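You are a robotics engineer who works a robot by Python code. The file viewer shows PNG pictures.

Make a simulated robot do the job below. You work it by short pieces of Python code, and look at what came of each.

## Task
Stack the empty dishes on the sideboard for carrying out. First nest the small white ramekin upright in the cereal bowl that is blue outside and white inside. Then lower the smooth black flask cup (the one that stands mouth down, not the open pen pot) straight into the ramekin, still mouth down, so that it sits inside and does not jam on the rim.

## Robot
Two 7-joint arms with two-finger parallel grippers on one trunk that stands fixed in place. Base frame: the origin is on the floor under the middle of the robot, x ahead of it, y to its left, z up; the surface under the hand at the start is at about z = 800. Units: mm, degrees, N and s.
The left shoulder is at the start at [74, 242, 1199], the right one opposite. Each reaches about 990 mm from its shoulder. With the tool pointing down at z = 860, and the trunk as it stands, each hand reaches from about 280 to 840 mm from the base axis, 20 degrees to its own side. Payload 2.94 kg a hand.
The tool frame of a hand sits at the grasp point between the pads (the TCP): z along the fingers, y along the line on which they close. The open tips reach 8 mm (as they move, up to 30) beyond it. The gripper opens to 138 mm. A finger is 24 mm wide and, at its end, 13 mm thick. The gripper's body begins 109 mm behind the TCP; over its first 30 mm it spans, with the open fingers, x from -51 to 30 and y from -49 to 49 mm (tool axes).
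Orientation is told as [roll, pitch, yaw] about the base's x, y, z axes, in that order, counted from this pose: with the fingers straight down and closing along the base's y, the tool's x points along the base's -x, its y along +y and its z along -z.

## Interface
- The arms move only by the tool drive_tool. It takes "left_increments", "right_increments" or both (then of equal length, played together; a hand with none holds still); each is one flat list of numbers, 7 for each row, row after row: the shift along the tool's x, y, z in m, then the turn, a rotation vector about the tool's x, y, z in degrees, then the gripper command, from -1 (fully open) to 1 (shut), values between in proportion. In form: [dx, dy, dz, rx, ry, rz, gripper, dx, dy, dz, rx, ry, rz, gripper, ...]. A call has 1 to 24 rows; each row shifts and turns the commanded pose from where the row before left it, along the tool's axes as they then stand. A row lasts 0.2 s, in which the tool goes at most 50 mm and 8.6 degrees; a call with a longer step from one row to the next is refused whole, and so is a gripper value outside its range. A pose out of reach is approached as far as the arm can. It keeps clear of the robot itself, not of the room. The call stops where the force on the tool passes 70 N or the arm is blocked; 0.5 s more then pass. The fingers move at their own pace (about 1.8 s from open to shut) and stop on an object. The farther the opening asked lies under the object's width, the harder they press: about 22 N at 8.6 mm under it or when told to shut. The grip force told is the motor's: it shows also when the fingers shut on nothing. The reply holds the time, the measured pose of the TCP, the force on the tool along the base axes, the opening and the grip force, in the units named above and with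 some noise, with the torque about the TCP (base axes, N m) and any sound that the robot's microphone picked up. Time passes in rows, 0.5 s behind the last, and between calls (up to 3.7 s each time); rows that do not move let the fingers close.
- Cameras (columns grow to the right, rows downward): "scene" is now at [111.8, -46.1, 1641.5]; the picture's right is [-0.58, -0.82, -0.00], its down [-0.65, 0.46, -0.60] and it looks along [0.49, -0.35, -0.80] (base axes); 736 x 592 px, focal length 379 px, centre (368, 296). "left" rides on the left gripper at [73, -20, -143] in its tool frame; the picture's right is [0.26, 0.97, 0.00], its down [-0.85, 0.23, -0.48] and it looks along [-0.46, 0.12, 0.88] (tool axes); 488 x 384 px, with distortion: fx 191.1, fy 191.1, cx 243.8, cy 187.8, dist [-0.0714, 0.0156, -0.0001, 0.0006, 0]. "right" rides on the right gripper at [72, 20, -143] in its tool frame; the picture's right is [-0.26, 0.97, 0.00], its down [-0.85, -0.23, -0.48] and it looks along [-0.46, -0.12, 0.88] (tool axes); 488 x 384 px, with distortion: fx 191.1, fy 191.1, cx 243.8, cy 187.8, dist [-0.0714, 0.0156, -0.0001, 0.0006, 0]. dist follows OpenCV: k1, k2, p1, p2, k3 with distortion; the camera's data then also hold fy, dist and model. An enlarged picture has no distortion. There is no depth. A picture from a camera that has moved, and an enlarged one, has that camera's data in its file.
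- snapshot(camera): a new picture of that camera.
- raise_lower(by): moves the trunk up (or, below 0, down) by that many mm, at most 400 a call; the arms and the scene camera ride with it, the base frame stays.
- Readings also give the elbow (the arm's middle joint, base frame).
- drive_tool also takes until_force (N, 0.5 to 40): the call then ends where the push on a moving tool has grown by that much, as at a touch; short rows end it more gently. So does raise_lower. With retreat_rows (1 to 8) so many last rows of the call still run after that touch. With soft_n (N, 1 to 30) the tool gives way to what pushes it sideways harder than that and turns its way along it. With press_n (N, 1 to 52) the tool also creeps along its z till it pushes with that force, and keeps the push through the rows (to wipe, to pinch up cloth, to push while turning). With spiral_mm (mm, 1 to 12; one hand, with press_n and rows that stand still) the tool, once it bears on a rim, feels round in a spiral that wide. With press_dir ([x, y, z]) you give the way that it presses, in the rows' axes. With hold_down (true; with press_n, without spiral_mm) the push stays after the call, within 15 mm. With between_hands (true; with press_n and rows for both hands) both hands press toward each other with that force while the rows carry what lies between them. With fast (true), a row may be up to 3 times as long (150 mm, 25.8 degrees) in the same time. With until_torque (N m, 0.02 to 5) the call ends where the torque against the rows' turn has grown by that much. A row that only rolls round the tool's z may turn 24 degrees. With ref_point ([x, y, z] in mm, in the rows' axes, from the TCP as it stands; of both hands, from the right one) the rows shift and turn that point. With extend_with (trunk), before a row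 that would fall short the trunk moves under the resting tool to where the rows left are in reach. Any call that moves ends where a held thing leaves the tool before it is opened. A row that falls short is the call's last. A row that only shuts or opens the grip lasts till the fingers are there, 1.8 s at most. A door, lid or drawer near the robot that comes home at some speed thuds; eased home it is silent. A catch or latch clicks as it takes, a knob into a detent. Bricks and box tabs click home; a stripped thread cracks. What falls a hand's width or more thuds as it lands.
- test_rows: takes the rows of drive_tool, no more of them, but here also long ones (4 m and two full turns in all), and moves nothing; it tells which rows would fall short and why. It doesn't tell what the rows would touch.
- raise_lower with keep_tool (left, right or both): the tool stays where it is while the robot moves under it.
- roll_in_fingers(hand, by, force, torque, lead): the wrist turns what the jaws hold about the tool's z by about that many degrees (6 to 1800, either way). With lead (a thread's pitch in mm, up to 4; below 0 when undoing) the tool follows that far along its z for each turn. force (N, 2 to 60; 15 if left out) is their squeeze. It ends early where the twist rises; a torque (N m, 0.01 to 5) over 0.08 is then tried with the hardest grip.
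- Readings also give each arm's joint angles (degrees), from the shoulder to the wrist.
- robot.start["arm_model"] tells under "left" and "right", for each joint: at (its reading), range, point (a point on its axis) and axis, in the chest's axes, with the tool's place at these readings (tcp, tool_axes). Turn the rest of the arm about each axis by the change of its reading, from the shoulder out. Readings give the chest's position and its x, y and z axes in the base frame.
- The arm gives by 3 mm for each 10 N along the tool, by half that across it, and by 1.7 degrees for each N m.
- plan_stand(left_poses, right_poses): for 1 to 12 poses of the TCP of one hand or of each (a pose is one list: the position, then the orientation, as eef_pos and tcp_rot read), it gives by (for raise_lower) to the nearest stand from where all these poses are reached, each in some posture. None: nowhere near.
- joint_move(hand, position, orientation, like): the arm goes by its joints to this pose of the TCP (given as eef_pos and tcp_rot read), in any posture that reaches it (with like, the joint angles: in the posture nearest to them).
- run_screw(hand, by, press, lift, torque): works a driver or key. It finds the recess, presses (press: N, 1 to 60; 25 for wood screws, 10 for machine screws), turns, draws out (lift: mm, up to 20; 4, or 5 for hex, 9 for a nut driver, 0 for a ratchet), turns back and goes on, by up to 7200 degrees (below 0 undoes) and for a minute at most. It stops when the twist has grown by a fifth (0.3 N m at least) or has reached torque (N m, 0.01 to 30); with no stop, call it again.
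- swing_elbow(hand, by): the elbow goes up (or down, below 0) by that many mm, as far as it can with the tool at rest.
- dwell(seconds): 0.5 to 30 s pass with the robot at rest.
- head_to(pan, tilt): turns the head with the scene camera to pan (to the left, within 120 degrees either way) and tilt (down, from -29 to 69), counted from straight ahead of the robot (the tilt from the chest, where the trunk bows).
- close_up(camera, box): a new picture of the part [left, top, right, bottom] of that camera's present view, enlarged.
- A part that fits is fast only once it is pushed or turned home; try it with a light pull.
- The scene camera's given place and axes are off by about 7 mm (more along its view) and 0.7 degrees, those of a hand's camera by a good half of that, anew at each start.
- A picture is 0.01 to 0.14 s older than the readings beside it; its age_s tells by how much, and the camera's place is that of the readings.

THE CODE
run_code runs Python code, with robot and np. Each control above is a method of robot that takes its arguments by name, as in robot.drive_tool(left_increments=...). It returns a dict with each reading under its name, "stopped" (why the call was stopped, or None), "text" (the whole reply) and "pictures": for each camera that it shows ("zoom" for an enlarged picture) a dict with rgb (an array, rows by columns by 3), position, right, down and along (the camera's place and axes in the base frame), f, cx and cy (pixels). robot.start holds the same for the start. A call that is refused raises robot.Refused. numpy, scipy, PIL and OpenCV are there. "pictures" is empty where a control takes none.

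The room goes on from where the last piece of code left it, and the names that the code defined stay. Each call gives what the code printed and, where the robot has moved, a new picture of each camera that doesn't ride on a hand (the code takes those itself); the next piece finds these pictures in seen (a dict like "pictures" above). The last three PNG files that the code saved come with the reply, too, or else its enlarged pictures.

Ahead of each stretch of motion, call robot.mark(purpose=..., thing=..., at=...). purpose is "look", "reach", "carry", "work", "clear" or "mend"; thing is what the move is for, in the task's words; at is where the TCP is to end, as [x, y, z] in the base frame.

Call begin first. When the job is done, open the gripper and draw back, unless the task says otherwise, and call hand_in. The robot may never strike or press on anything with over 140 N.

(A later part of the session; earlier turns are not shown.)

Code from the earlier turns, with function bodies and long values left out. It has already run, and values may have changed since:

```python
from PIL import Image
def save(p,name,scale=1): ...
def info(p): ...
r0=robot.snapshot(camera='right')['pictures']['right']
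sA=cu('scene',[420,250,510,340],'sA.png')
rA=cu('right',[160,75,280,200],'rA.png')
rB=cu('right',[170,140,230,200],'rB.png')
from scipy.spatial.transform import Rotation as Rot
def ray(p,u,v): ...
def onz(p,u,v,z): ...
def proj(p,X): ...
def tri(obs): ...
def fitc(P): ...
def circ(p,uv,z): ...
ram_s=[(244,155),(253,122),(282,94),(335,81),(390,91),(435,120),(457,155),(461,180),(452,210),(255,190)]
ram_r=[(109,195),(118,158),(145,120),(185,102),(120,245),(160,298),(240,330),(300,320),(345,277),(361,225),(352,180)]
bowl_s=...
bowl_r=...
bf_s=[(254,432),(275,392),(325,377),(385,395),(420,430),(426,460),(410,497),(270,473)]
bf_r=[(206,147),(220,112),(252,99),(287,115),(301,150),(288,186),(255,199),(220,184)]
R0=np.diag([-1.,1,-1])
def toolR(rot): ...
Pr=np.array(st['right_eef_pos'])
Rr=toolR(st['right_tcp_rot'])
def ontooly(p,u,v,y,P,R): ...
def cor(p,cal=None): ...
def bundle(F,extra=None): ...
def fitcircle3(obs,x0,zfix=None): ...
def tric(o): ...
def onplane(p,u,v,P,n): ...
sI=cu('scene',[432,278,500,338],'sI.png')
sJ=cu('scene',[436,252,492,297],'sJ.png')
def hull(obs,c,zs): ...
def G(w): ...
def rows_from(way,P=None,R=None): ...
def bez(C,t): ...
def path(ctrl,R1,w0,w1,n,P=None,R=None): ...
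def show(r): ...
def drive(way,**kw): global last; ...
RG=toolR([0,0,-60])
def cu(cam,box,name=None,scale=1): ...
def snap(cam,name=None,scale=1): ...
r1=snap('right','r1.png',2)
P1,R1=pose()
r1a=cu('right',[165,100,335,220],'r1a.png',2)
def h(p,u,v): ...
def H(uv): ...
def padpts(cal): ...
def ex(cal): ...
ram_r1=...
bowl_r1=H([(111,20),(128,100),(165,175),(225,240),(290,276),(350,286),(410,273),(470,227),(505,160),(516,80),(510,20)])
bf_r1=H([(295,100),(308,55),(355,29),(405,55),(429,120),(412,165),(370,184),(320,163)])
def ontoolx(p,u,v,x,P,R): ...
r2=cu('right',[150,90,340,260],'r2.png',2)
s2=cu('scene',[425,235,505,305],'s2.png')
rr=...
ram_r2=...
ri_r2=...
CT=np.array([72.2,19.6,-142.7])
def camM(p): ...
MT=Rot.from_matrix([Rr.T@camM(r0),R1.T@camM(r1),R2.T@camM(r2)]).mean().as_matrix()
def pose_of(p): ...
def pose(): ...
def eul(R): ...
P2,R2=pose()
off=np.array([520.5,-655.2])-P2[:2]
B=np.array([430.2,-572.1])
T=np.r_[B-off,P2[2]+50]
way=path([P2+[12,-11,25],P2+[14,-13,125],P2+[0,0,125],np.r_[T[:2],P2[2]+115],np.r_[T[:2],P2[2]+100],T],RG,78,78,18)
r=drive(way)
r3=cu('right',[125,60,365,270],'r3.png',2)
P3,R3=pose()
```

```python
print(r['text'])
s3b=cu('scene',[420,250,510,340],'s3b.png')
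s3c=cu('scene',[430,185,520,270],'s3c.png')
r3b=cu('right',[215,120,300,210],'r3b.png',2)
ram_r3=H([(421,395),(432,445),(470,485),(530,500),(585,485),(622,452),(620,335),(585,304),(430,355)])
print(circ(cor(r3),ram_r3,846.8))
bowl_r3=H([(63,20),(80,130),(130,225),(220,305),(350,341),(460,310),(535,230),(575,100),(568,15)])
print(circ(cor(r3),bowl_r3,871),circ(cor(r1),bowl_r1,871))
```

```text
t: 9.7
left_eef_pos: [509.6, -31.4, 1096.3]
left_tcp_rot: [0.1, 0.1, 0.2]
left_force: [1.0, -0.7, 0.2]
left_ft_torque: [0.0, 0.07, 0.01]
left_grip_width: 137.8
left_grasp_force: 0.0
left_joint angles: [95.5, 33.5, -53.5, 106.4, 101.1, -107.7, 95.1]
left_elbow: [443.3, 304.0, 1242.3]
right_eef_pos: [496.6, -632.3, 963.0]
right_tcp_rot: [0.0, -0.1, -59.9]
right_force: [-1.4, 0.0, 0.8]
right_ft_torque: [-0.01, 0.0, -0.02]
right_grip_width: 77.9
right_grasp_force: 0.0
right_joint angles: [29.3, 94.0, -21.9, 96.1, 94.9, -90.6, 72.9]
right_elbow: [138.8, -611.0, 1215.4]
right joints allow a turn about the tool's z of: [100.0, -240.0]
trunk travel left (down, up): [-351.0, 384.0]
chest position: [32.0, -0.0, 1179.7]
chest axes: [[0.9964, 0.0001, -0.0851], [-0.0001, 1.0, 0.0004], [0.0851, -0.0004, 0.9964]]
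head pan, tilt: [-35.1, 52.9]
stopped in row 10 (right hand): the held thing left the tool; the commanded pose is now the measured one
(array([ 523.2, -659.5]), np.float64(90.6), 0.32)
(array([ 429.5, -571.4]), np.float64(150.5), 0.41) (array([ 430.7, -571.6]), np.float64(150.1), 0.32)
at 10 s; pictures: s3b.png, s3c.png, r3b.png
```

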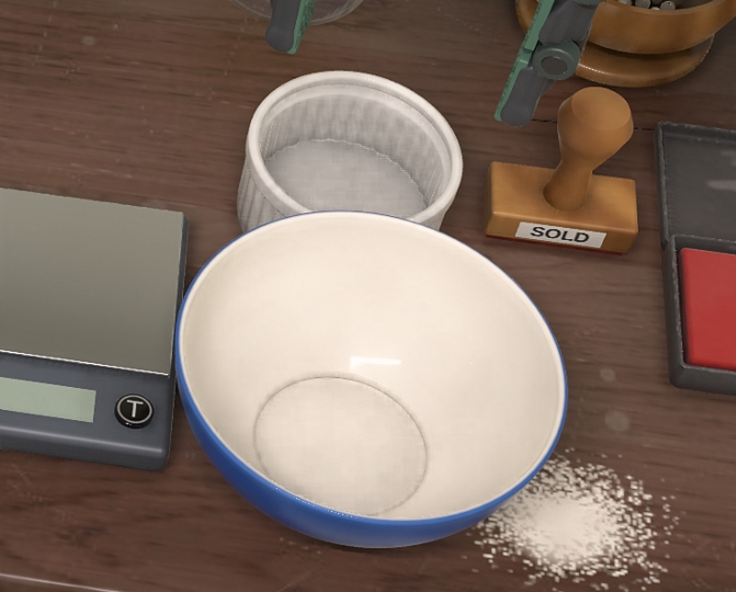

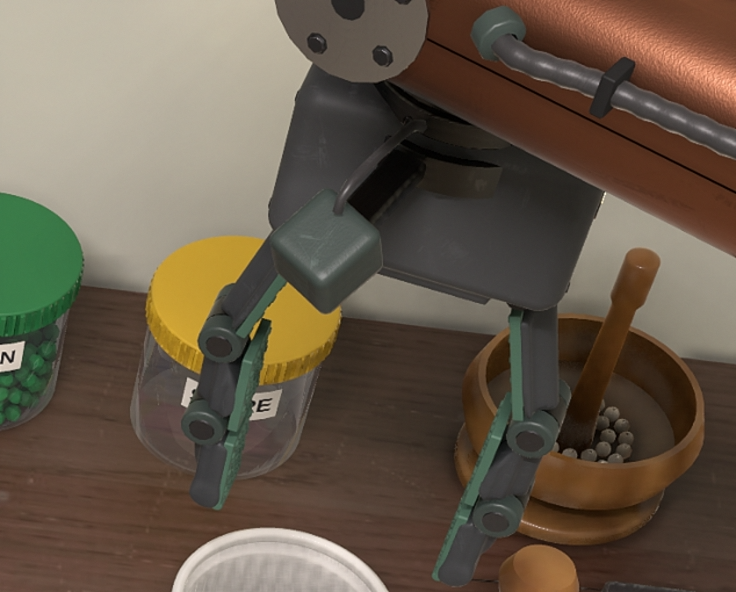

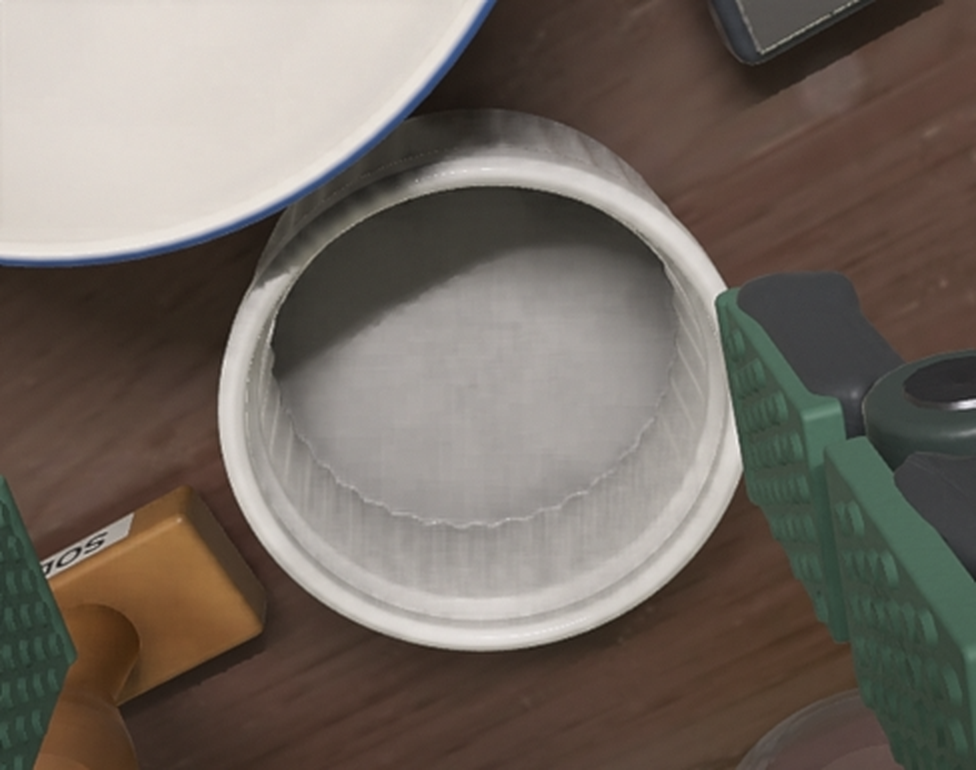

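```python
P1,R1=pose_of(r1); P2,R2=pose_of(r2); P3,R3=pose_of(r3)
print('loaded w=87.6')
for uv in [(197,166),(179,247),(564,285),(529,366)]: print(' s',ontoolx(cor(s2),*uv,14,P2,R2))
for uv in [(958,460),(822,335),(28,662),(147,497)]: print(' r',ontoolx(cor(r2),uv[0]/2,uv[1]/2,14,P2,R2))
print('free w=77.9')
for uv in [(218,346),(202,428),(531,440),(495,521)]: print(' s',ontoolx(cor(s3c),*uv,14,P3,R3))
for uv in [(824,488),(729,387),(157,632),(236,507)]: print(' r',ontoolx(cor(r3),uv[0]/2,uv[1]/2,14,P3,R3))
print('pad edges loaded',[ontoolx(cor(r2),u/2,v/2,11.5,P2,R2) for u,v in [(696,293),(738,352),(752,378),(834,480),(207,481),(112,634)]])
print('pad edges free',[ontoolx(cor(r3),u/2,v/2,11.5,P3,R3) for u,v in [(628,354),(659,404),(670,421),(727,498),(286,491),(218,610),(332,429)]])
d=np.abs(sA['rgb'].astype(int)-s3b['rgb'].astype(int)).astype(np.uint8)
Image.fromarray(np.hstack([sA['rgb'][60:250,220:480],s3b['rgb'][50:240,222:482]])).resize((1560,570),Image.LANCZOS).save('cmp.png')
sil=[(370,548),(320,540),(270,515),(225,475),(195,425),(420,543),(470,526)]
hull([(sA,sil),(sI,[(365,546),(300,538),(240,514),(180,474),(130,422),(90,345),(440,538),(500,514),(550,482)])],circ(cor(sA),bowl_s,871)[0],range(815,875,5))
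print(circ(cor(sA),bowl_s,871))
```

```text
loaded w=87.6
 s [ 14.    58.02 -57.33]
 s [ 14.    57.71 -19.32]
 s [ 14.   -59.29 -57.04]
 s [ 14.   -58.16 -17.71]
 r [ 14.    57.49 -56.26]
 r [ 14.    56.33 -16.88]
 r [ 14.   -58.13 -56.17]
 r [ 14.   -56.47 -16.89]
free w=77.9
 s [ 14.    52.82 -56.35]
 s [ 14.    51.51 -17.16]
 s [ 14.   -54.85 -56.78]
 s [ 14.   -53.4  -16.48]
 r [ 14.    52.69 -55.22]
 r [ 14.    52.02 -15.31]
 r [ 14.   -52.63 -54.77]
 r [ 14.   -52.44 -15.98]
pad edges loaded [array([11.5 , 44.83, 19.72]), array([ 11.5 ,  44.9 , -10.55]), array([ 11.5 ,  44.33, -20.63]), array([ 11.5 ,  45.48, -51.37]), array([ 11.5 , -48.38, -11.08]), array([ 11.5 , -49.94, -50.49])]
pad edges free [array([11.5 , 38.88, 22.14]), array([ 11.5 ,  39.16, -10.14]), array([ 11.5 ,  39.31, -18.78]), array([ 11.5 ,  40.81, -48.78]), array([ 11.5 , -44.03,  -8.76]), array([ 11.5 , -45.33, -48.72]), array([ 11.5 , -39.57,  21.69])]
Traceback (most recent call last):
  File "code21", line 14, in <module>
    hull([(sA,sil),(sI,[(365,546),(300,538),(240,514),(180,474),(130,422),(90,345),(440,538),(500,514),(550,482)])],circ(cor(sA),bowl_s,871)[0],range(815,875,5))
    ~~~~^^^^^^^^^^^^^^^^^^^^^^^^^^^^^^^^^^^^^^^^^^^^^^^^^^^^^^^^^^^^^^^^^^^^^^^^^^^^^^^^^^^^^^^^^^^^^^^^^^^^^^^^^^^^^^^^^^^^^^^^^^^^^^^^^^^^^^^^^^^^^^^^^^^^^^^^^
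  File "code11", line 6, in hull
    print(z,[round(min(np.linalg.norm(onz(cor(p),u,v,z)[:2]-c) for u,v in uv),1) for p,uv in obs])
                   ~~~^^^^^^^^^^^^^^^^^^^^^^^^^^^^^^^^^^^^^^^^^^^^^^^^^^^^^^^
  File "code11", line 6, in <genexpr>
    print(z,[round(min(np.linalg.norm(onz(cor(p),u,v,z)[:2]-c) for u,v in uv),1) for p,uv in obs])
                                          ~~~^^^
  File "code9", line 16, in cor
    c=(cal or CAL)[p['cam']]
                   ~^^^^^^^
KeyError: 'cam'
at 10 s; pictures: cmp.png
```

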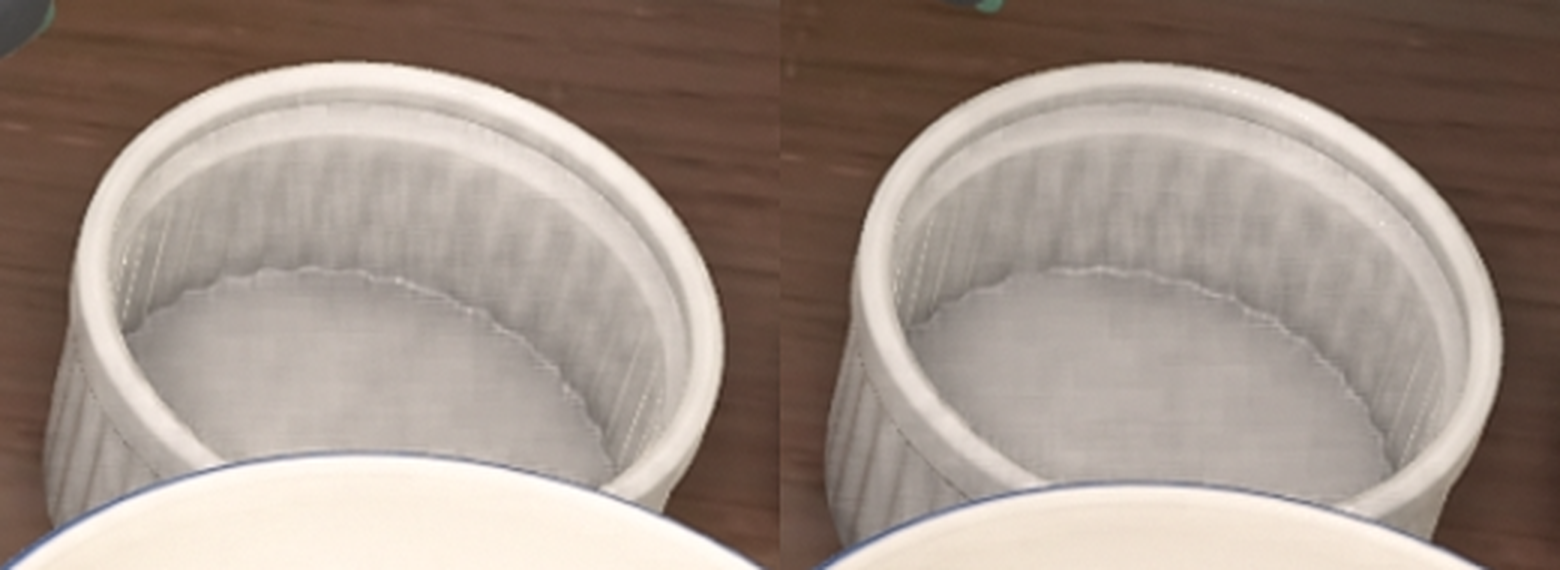

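```python
sI['cam']='s'; sJ['cam']='s'
bowl_sI=[(69,235),(85,160),(150,85),(240,48),(310,39),(420,53),(520,97),(600,165),(648,255),(657,310),(640,390),(590,455)]
cI=circ(cor(sI),bowl_sI,871); print(cI)
hull([(sI,[(365,546),(300,538),(240,514),(180,474),(130,422),(90,345)]),(sI,[(365,546),(440,538),(500,514),(550,482)])],cI[0],range(815,875,5))
bf_r3=H([(264,85),(278,25),(385,0),(435,45),(450,105),(430,170),(365,198),(300,170),(272,128)])
print('bowl',fitcircle3([(sI,bowl_sI),(rA,bowl_r),(r1,bowl_r1),(r3,bowl_r3)],[430,-570,875,150]))
print('bowlfloor',fitcircle3([(sA,bf_s),(rA,bf_r),(r1,bf_r1),(r3,bf_r3)],[430,-570,805,70]))
ram_r3b=H([(218,410),(232,490),(285,575),(380,635),(485,651),(590,630),(680,570),(735,480),(700,255),(640,198),(235,325)])
ri_r3b=H([(247,405),(265,322),(310,255),(390,202),(480,186),(570,202),(650,248),(700,310),(260,485),(310,560),(390,608),(485,622),(580,604),(660,550),(708,475)])
print(circ(cor(r3b),ram_r3b,846.8),circ(cor(r3b),ri_r3b,845.4))
```

```text
(array([ 430.1, -572.1]), np.float64(150.1), 0.28)
815 [np.float64(48.2), np.float64(50.4)]
820 [np.float64(51.6), np.float64(53.4)]
825 [np.float64(54.9), np.float64(56.4)]
830 [np.float64(58.0), np.float64(59.4)]
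835 [np.float64(61.0), np.float64(62.5)]
840 [np.float64(64.1), np.float64(65.2)]
845 [np.float64(66.6), np.float64(67.1)]
850 [np.float64(68.4), np.float64(68.8)]
855 [np.float64(70.1), np.float64(70.2)]
860 [np.float64(72.0), np.float64(71.7)]
865 [np.float64(73.9), np.float64(73.4)]
870 [np.float64(76.0), np.float64(75.3)]
bowl (array([ 430.2, -571.9,  871. ,  149.9]), 0.52)
bowlfloor (array([ 430.1, -571.7,  812.7,   69. ]), 0.59)
(array([ 523.8, -660.2]), np.float64(90.2), 0.2) (array([ 523.6, -660. ]), np.float64(80.6), 0.41)
at 10 s; pictures: none, as the robot has not moved
```

```python
C=np.array([523.7,-660.0])
robot.mark(purpose='mend',thing='small white ramekin',at=[523.7,-660.0,850])
way=path([np.r_[C,950],np.r_[C,925],np.r_[C,900],np.r_[C,850]],RG,103,103,10)
r=drive(way)
P,R=pose(); print(P,eul(R))
if not r['stopped'] and np.linalg.norm(r['right_force'])<5:
    r=robot.drive_tool(right_increments=[0,0,0,0,0,0,1]*3); last=r; show(r)
r4=cu('right',[150,90,340,260],'r4.png',2)
s4=cu('scene',[425,235,505,305],'s4.png')
P4,R4=pose(); print(P4,eul(R4))
```

```text
stopped None
t 12.3
right_eef_pos [523.4, -658.9, 849.8]
right_tcp_rot [-0.2, -0.1, -59.9]
right_force [0.6, 0.7, 0.1]
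right_ft_torque [0.03, 0.0, 0.04]
right_grip_width 102.5
right_grasp_force 0.0
right_joint angles [29.8, 81.9, -27.8, 85.0, 84.2, -85.4, 67.2]
right_elbow [170.4, -605.0, 1138.7]
chest position [31.8, -0.0, 1179.7]
right joints allow a turn about the tool's z of [100.0, -240.0]
[ 523.21 -659.79  851.84] [ -0.01   0.05 -59.87]
stopped None
t 13.7
right_eef_pos [523.5, -659.0, 849.5]
right_tcp_rot [-0.1, -0.1, -59.9]
right_force [0.2, -0.2, 0.1]
right_ft_torque [-0.01, 0.0, -0.04]
right_grip_width 86.7
right_grasp_force 21.6
right_joint angles [29.8, 81.9, -27.8, 85.0, 84.3, -85.4, 67.1]
right_elbow [170.4, -605.0, 1138.7]
chest position [32.0, -0.1, 1179.7]
left_mean force [-0.04, 0.05, -0.11]
right_mean force [0.6, -0.14, 0.1]
right joints allow a turn about the tool's z of [100.0, -240.0]
[ 523.23 -659.83  851.47] [  0.04   0.1  -59.88]
at 14 s; pictures: scene, r4.png, s4.png
```

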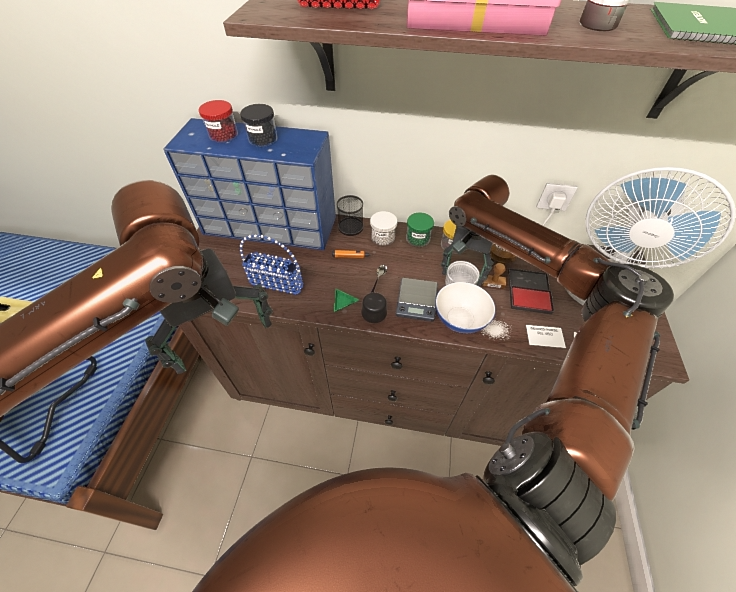

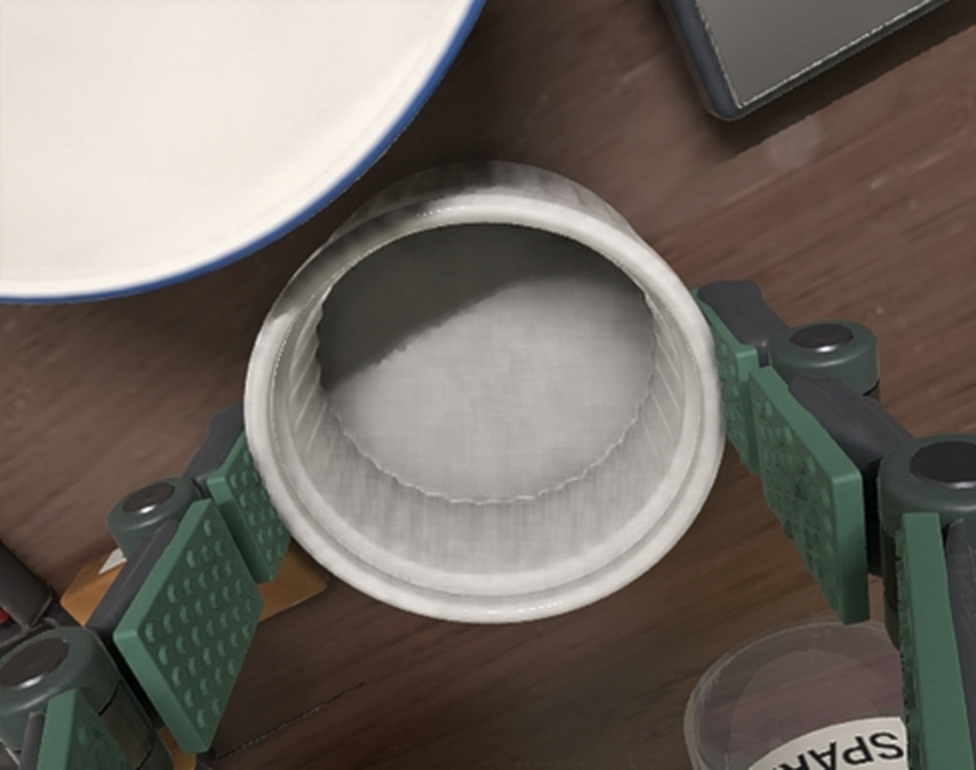

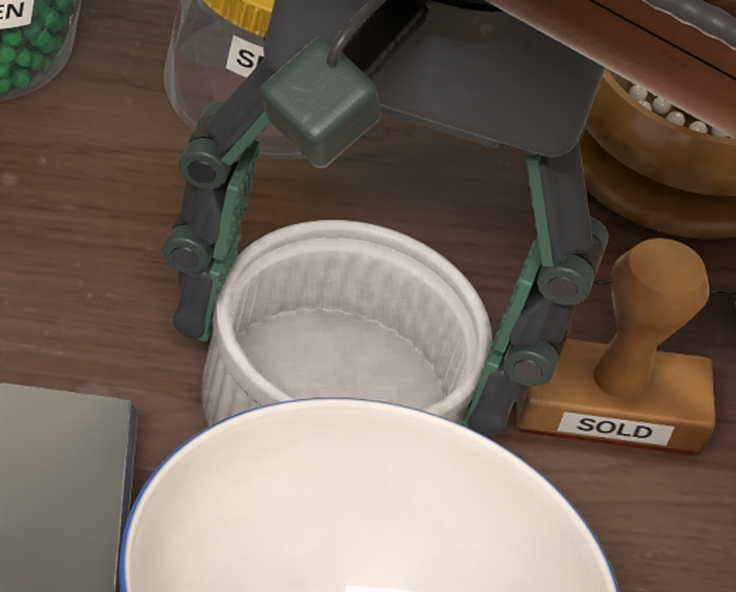

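```python
robot.mark(purpose='carry',thing='small white ramekin into the cereal bowl',at=[430.2,-571.9,866])
r=robot.drive_tool(right_increments=[0,0,-0.001,0,0,0,1]+[0,0,-0.002,0,0,0,1]*3+[0,0,-0.001,0,0,0,1]+[0,0,0,0,0,0,1]*3); last=r; show(r)
r5=cu('right',[150,90,340,260],'r5.png',2)
s5=cu('scene',[425,235,505,305],'s5.png')
P5,R5=pose(); print(P5,eul(R5))
```

```text
stopped None
t 15.4
right_eef_pos [523.1, -659.2, 857.7]
right_tcp_rot [-0.1, 0.0, -59.9]
right_force [-0.8, -0.2, -1.5]
right_ft_torque [-0.03, 0.01, 0.0]
right_grip_width 86.7
right_grasp_force 21.4
right_joint angles [30.1, 82.4, -27.4, 85.2, 84.7, -86.1, 67.2]
right_elbow [169.9, -606.7, 1142.2]
chest position [32.1, -0.2, 1179.7]
left_mean force [0.36, -0.23, 0.08]
right_mean force [-0.14, -0.01, -1.55]
right joints allow a turn about the tool's z of [100.0, -240.0]
[ 523.44 -659.14  857.52] [  0.03  -0.02 -59.98]
at 15 s; pictures: scene, r5.png, s5.png
```

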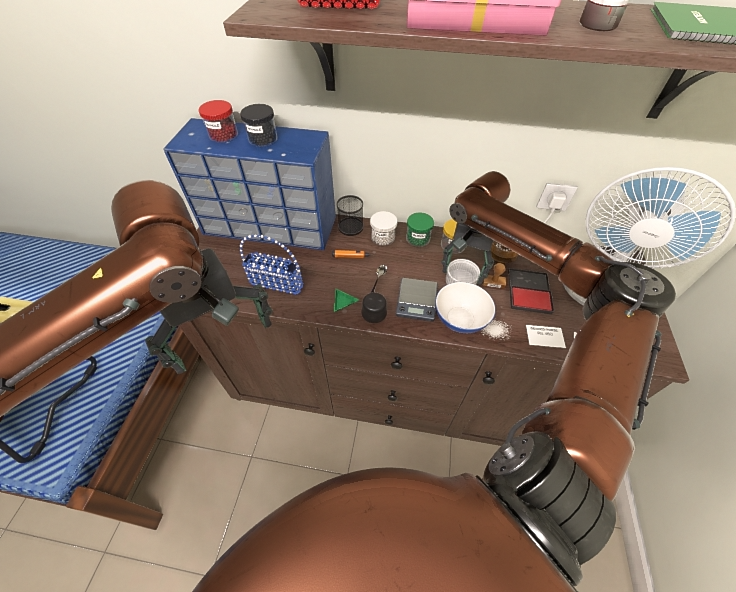

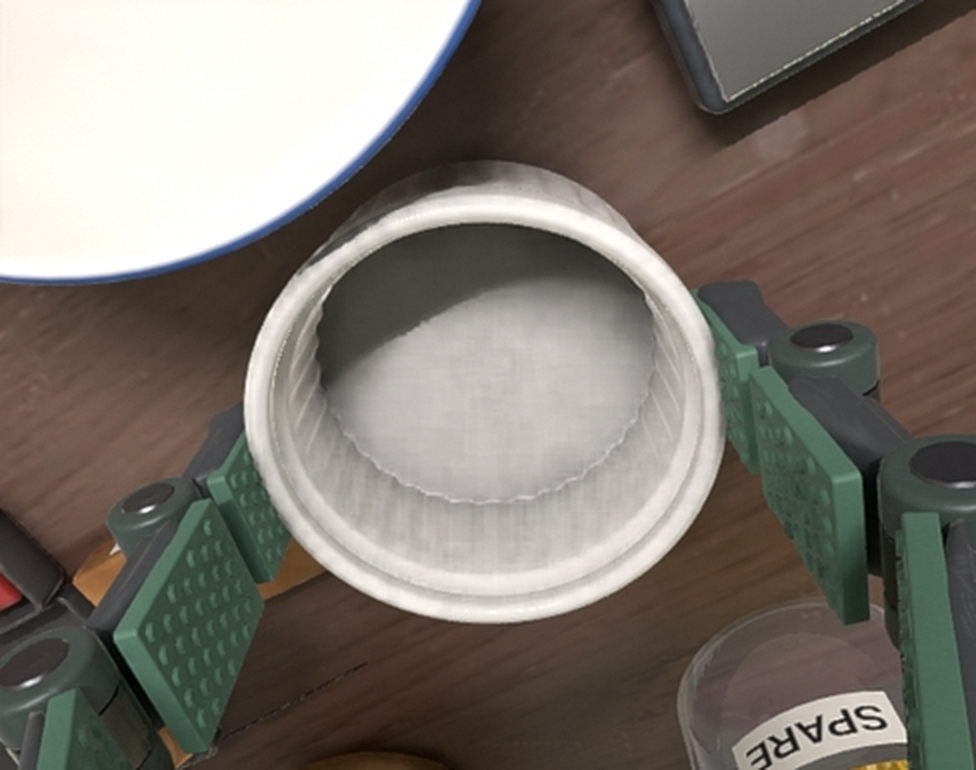

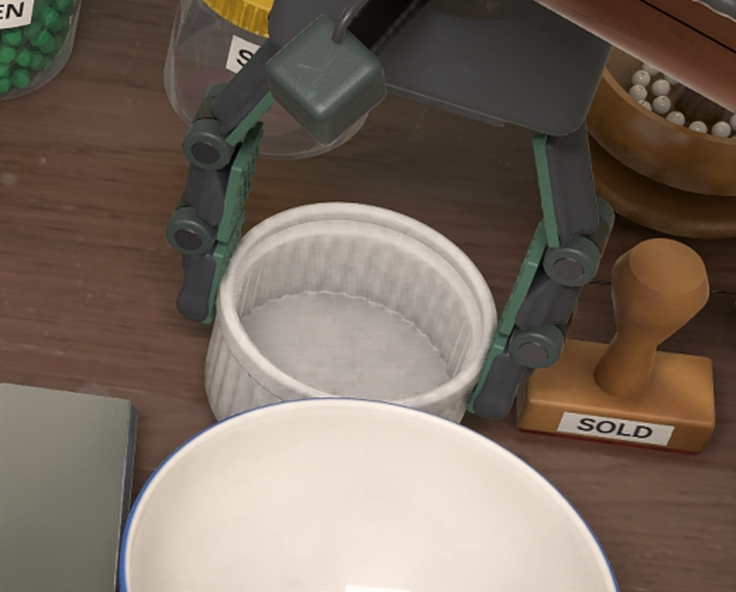

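```python
def pose():
    P,R=pose_of(robot.snapshot(camera='right')['pictures']['right'])
    P=(P+np.array(last['right_eef_pos']))/2; R=Rot.from_matrix([R,toolR(last['right_tcp_rot'])]).mean().as_matrix()
    return P,R
P,R=pose(); off=np.array([0.4,-0.7]); B=np.array([430.2,-571.8])
T=np.r_[B-off,890]
way=path([P+[3,-3,40],P+[8,-7,100],P+[0,0,110],np.r_[T[:2],960],np.r_[T[:2],945],T],RG,0,0,22)
for p,_,g in way: print(p,'bottom',round(802.5+p[2]-850,1),'d',round(np.linalg.norm(p[:2]+off-B),1))
ok=all((802.5+p[2]-850>880) or not (15<np.linalg.norm(p[:2]+off-B)<124) for p,_,g in way); print(ok)
if ok:
    r=drive(way)
    r6=cu('right',[135,70,355,275],'r6.png',2)
    s6=cu('scene',[425,260,515,340],'s6.png')
    P6,R6=pose(); print(P6,eul(R6))
```

```text
[ 523.38 -659.28  859.08] bottom 811.6 d 128.6
[ 523.7  -659.59  863.3 ] bottom 815.8 d 129.0
[ 524.19 -660.06  870.  ] bottom 822.5 d 129.7
[ 524.77 -660.6   878.91] bottom 831.4 d 130.5
[ 525.24 -661.02  889.78] bottom 842.3 d 131.1
[ 525.21 -660.96  902.32] bottom 854.8 d 131.1
[ 523.9  -659.68  916.11] bottom 868.6 d 129.2
[ 519.95 -655.92  930.06] bottom 882.6 d 123.8
[ 512.21 -648.62  941.69] bottom 894.2 d 113.1
[ 501.58 -638.61  949.05] bottom 901.6 d 98.5
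[ 489.71 -627.45  952.58] bottom 905.1 d 82.2
[ 477.57 -616.03  953.28] bottom 905.8 d 65.6
[ 465.67 -604.85  951.67] bottom 904.2 d 49.2
[ 454.45 -594.3   947.9 ] bottom 900.4 d 33.9
[ 444.5  -584.93  941.7 ] bottom 894.2 d 20.2
[ 436.77 -577.66  932.78] bottom 885.3 d 9.6
[ 432.26 -573.41  921.94] bottom 874.4 d 3.4
[ 430.44 -571.7   911.37] bottom 863.9 d 0.9
[ 429.91 -571.21  902.45] bottom 855.0 d 0.2
[ 429.81 -571.11  895.72] bottom 848.2 d 0.0
[ 429.8  -571.1   891.48] bottom 844.0 d 0.0
[ 429.8 -571.1  890. ] bottom 842.5 d 0.0
True
stopped None
t 20.1
right_eef_pos [428.8, -571.1, 891.7]
right_tcp_rot [-0.1, 0.0, -59.9]
right_force [0.0, 0.3, -1.5]
right_ft_torque [-0.02, 0.03, 0.01]
right_grip_width 86.7
right_grasp_force 22.0
right_joint angles [10.6, 106.5, -22.4, 115.9, 98.1, -68.0, 83.4]
right_elbow [94.9, -607.7, 1274.3]
chest position [32.0, -0.0, 1179.3]
right joints allow a turn about the tool's z of [80.0, -250.0]
[ 430.   -571.13  891.68] [ -0.02  -0.03 -59.92]
at 20 s; pictures: scene, r6.png, s6.png
```

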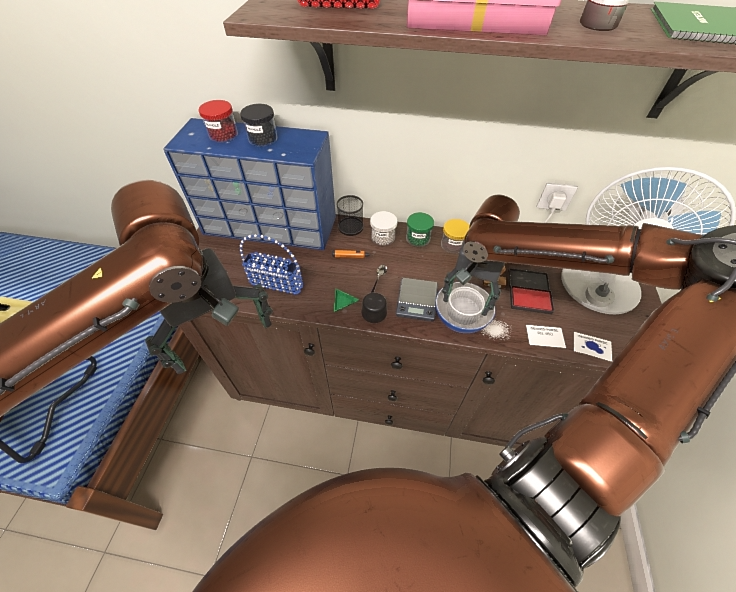

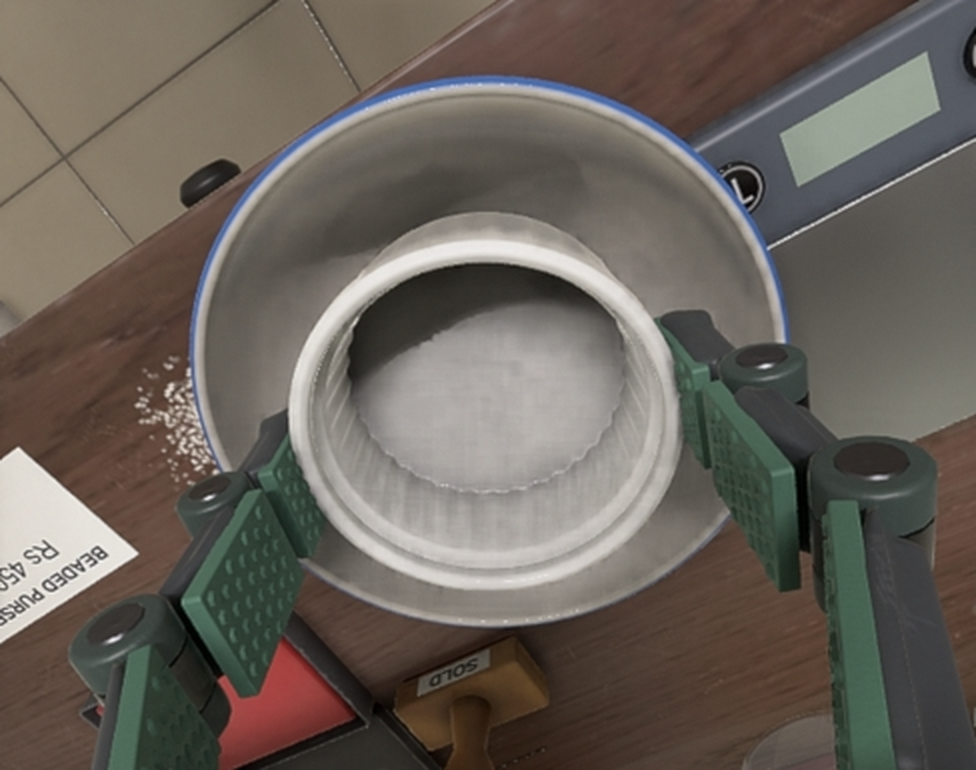

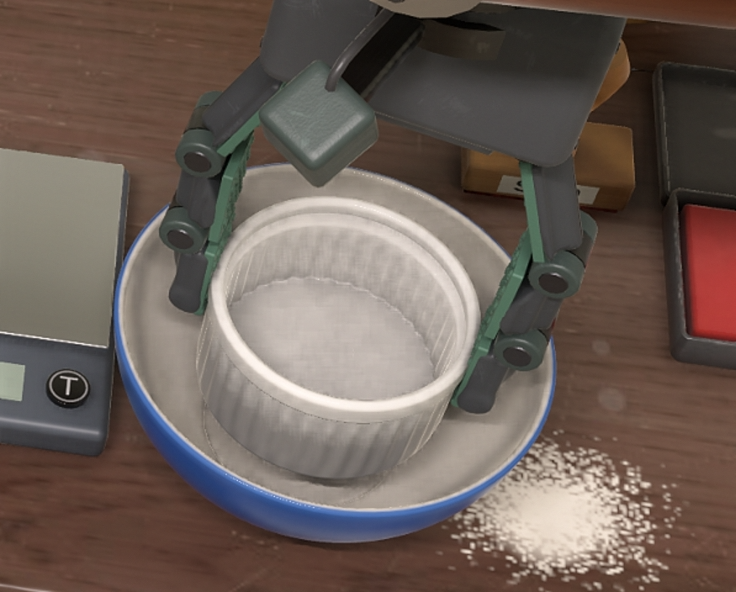

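```python
ram_r6=H([(288,410),(300,472),(345,540),(410,579),(490,592),(570,576),(640,528),(678,450),(668,345),(625,285),(300,350),(340,292)])
bowl_r6=H([(190,360),(203,280),(250,185),(330,118),(400,88),(490,75),(580,88),(670,130),(745,205),(785,300),(210,455),(400,616),(490,627),(590,610),(690,555)])
zr=846.8+P6[2]-850
print(zr,circ(cor(r6),ram_r6,zr),circ(cor(r6),bowl_r6,871))
ram_s6=[(210,295),(222,252),(262,212),(325,196),(390,207),(445,243),(477,292),(480,325)]
bowl_s6=[(114,305),(125,255),(160,212),(275,163),(400,181),(470,218),(556,380),(540,435)]
print(circ(cor(s6),ram_s6,zr),circ(cor(s6),bowl_s6,871))
print('ram bottom',circ(cor(s6),[(198,375),(212,415),(250,452),(330,478),(385,468),(425,440)],zr-43))
```

```text
888.4767692507621 (array([ 430.6, -571.7]), np.float64(91.6), 0.33) (array([ 431.5, -571.7]), np.float64(149.2), 0.24)
(array([ 429.9, -573.2]), np.float64(89.9), 0.48) (array([ 429.7, -571.9]), np.float64(150.3), 0.3)
ram bottom (array([ 429.3, -571.2]), np.float64(84.0), 0.21)
at 20 s; pictures: none, as the robot has not moved
```

```python
P,R=pose()
dz=np.cumsum([3,4,4,4,3,2]+[1.2]*12)
way=[(P+[0.5*min(1,d/10),0,-d],RG,1) for d in dz]
r=drive(way,until_force=3)
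r7=cu('right',[135,70,355,275],'r7.png',2)
s7=cu('scene',[425,260,515,340],'s7.png')
P7,R7=pose(); print(P7,eul(R7))
```

```text
stopped stopped in row 13 (right hand): the force on the tool changed by as much as was asked; the commanded pose now lies on the row's line, as far along as the tool got
t 23.2
right_eef_pos [431.1, -572.2, 865.2]
right_tcp_rot [-0.1, -0.1, -59.9]
right_force [1.8, -0.6, -0.6]
right_ft_torque [-0.02, -0.06, 0.03]
right_grip_width 86.7
right_grasp_force 21.3
right_joint angles [10.4, 102.9, -23.7, 115.3, 94.1, -68.0, 84.3]
right_elbow [96.2, -616.0, 1251.4]
chest position [32.1, -0.1, 1179.3]
right joints allow a turn about the tool's z of [80.0, -250.0]
stopped in row 13 (right hand) the force on the tool changed by as much as was asked; the commanded pose now lies on the row's line, as far along as the tool got
[ 430.62 -572.47  865.78] [ -0.03  -0.04 -59.94]
at 23 s; pictures: scene, r7.png, s7.png
```

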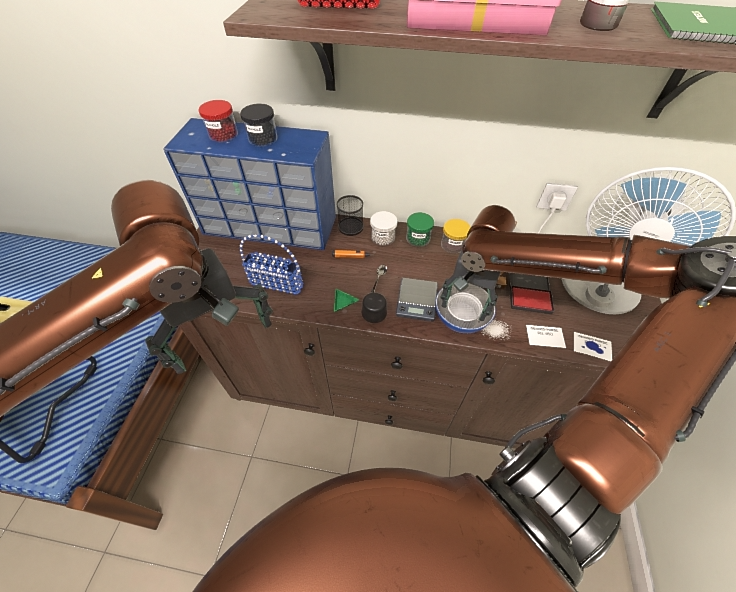

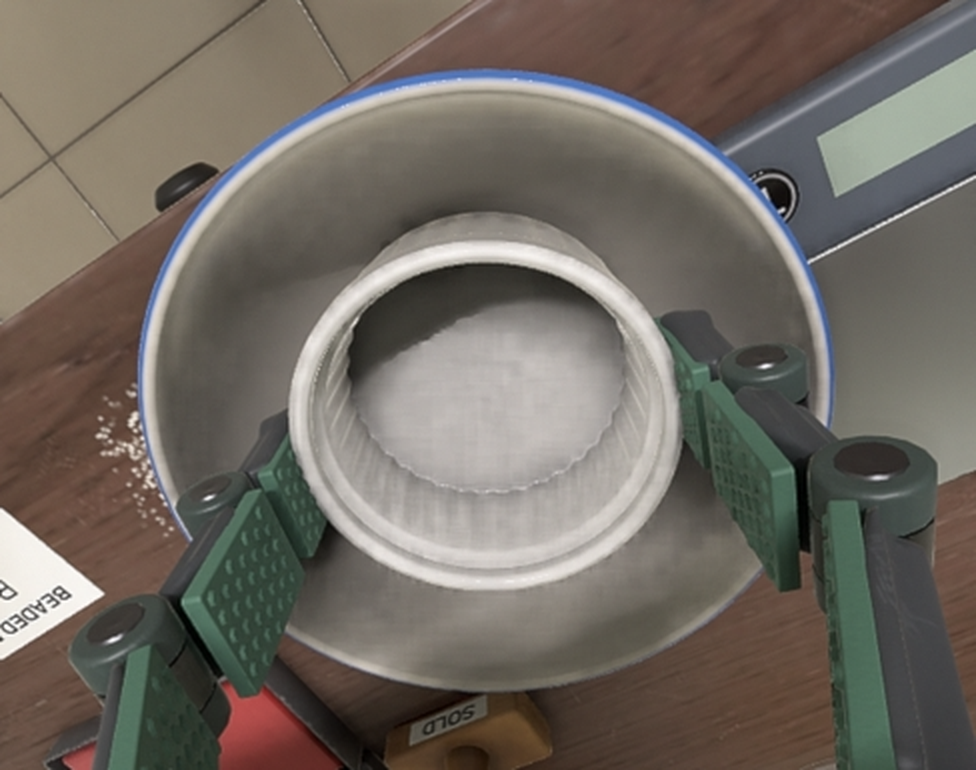

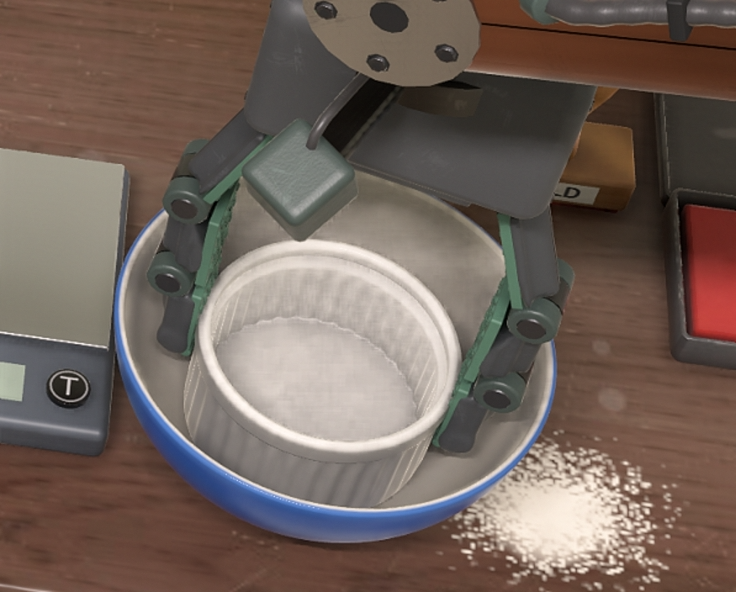

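```python
robot.mark(purpose='clear',thing='small white ramekin',at=[430.6,-572.4,865.5])
r=robot.drive_tool(right_increments=[0,0,0,0,0,0,G(95)]*2); last=r; show(r)
if r['right_grip_width']>92.5 and r['right_grasp_force']<3:
    P,R=pose()
    K=np.array([581.3,-397.2])
    robot.mark(purpose='reach',thing='black flask cup',at=[581.3,-397.2,865])
    way=path([P+[0,0,45],P+[0,0,65],P+[0,0,85],np.r_[K,955],np.r_[K,905]],RG,95,95,16)
    way=[(p,q,G(96 if i<7 else 84)) for i,(p,q,g) in enumerate(way)]
    for p,_,g in way[:8]: print(p)
    r=drive(way)
    r8=cu('right',[165,100,335,230],'r8.png',2)
    s8=cu('scene',[432,278,500,338],'s8.png')
    s8c=cu('scene',[335,260,415,335],'s8c.png')
    P8,R8=pose(); print(P8,eul(R8))
```

```text
stopped None
t 23.9
right_eef_pos [430.0, -570.6, 865.3]
right_tcp_rot [-0.1, -0.1, -59.9]
right_force [-0.6, -0.3, 0.5]
right_ft_torque [0.01, -0.02, 0.03]
right_grip_width 95.1
right_grasp_force 0.0
right_joint angles [10.3, 102.9, -23.7, 115.4, 94.0, -67.9, 84.3]
right_elbow [96.2, -616.0, 1251.4]
chest position [31.9, 0.1, 1179.3]
left_mean force [-0.14, 0.0, -0.03]
right_mean force [0.26, -0.17, -0.47]
right joints allow a turn about the tool's z of [80.0, -250.0]
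[ 430.39 -571.13  867.98]
[ 430.4  -571.12  877.26]
[ 430.64 -570.84  891.68]
[ 433.15 -567.95  909.89]
[ 443.13 -556.44  925.42]
[ 458.31 -538.95  933.83]
[ 475.38 -519.28  938.19]
[ 493.21 -498.72  940.06]
stopped None
t 27.6
right_eef_pos [581.5, -398.3, 906.0]
right_tcp_rot [-0.1, -0.1, -59.9]
right_force [-0.6, 0.0, 0.5]
right_ft_torque [-0.01, 0.01, 0.01]
right_grip_width 84.2
right_grasp_force 0.0
right_joint angles [48.1, 68.3, -34.8, 106.9, 80.2, -100.1, 102.7]
right_elbow [267.1, -558.7, 1109.5]
chest position [32.1, 0.2, 1179.3]
right joints allow a turn about the tool's z of [70.0, -270.0]
[ 581.23 -398.54  905.94] [ -0.1   -0.07 -59.88]
at 28 s; pictures: scene, r8.png, s8.png, s8c.png
```

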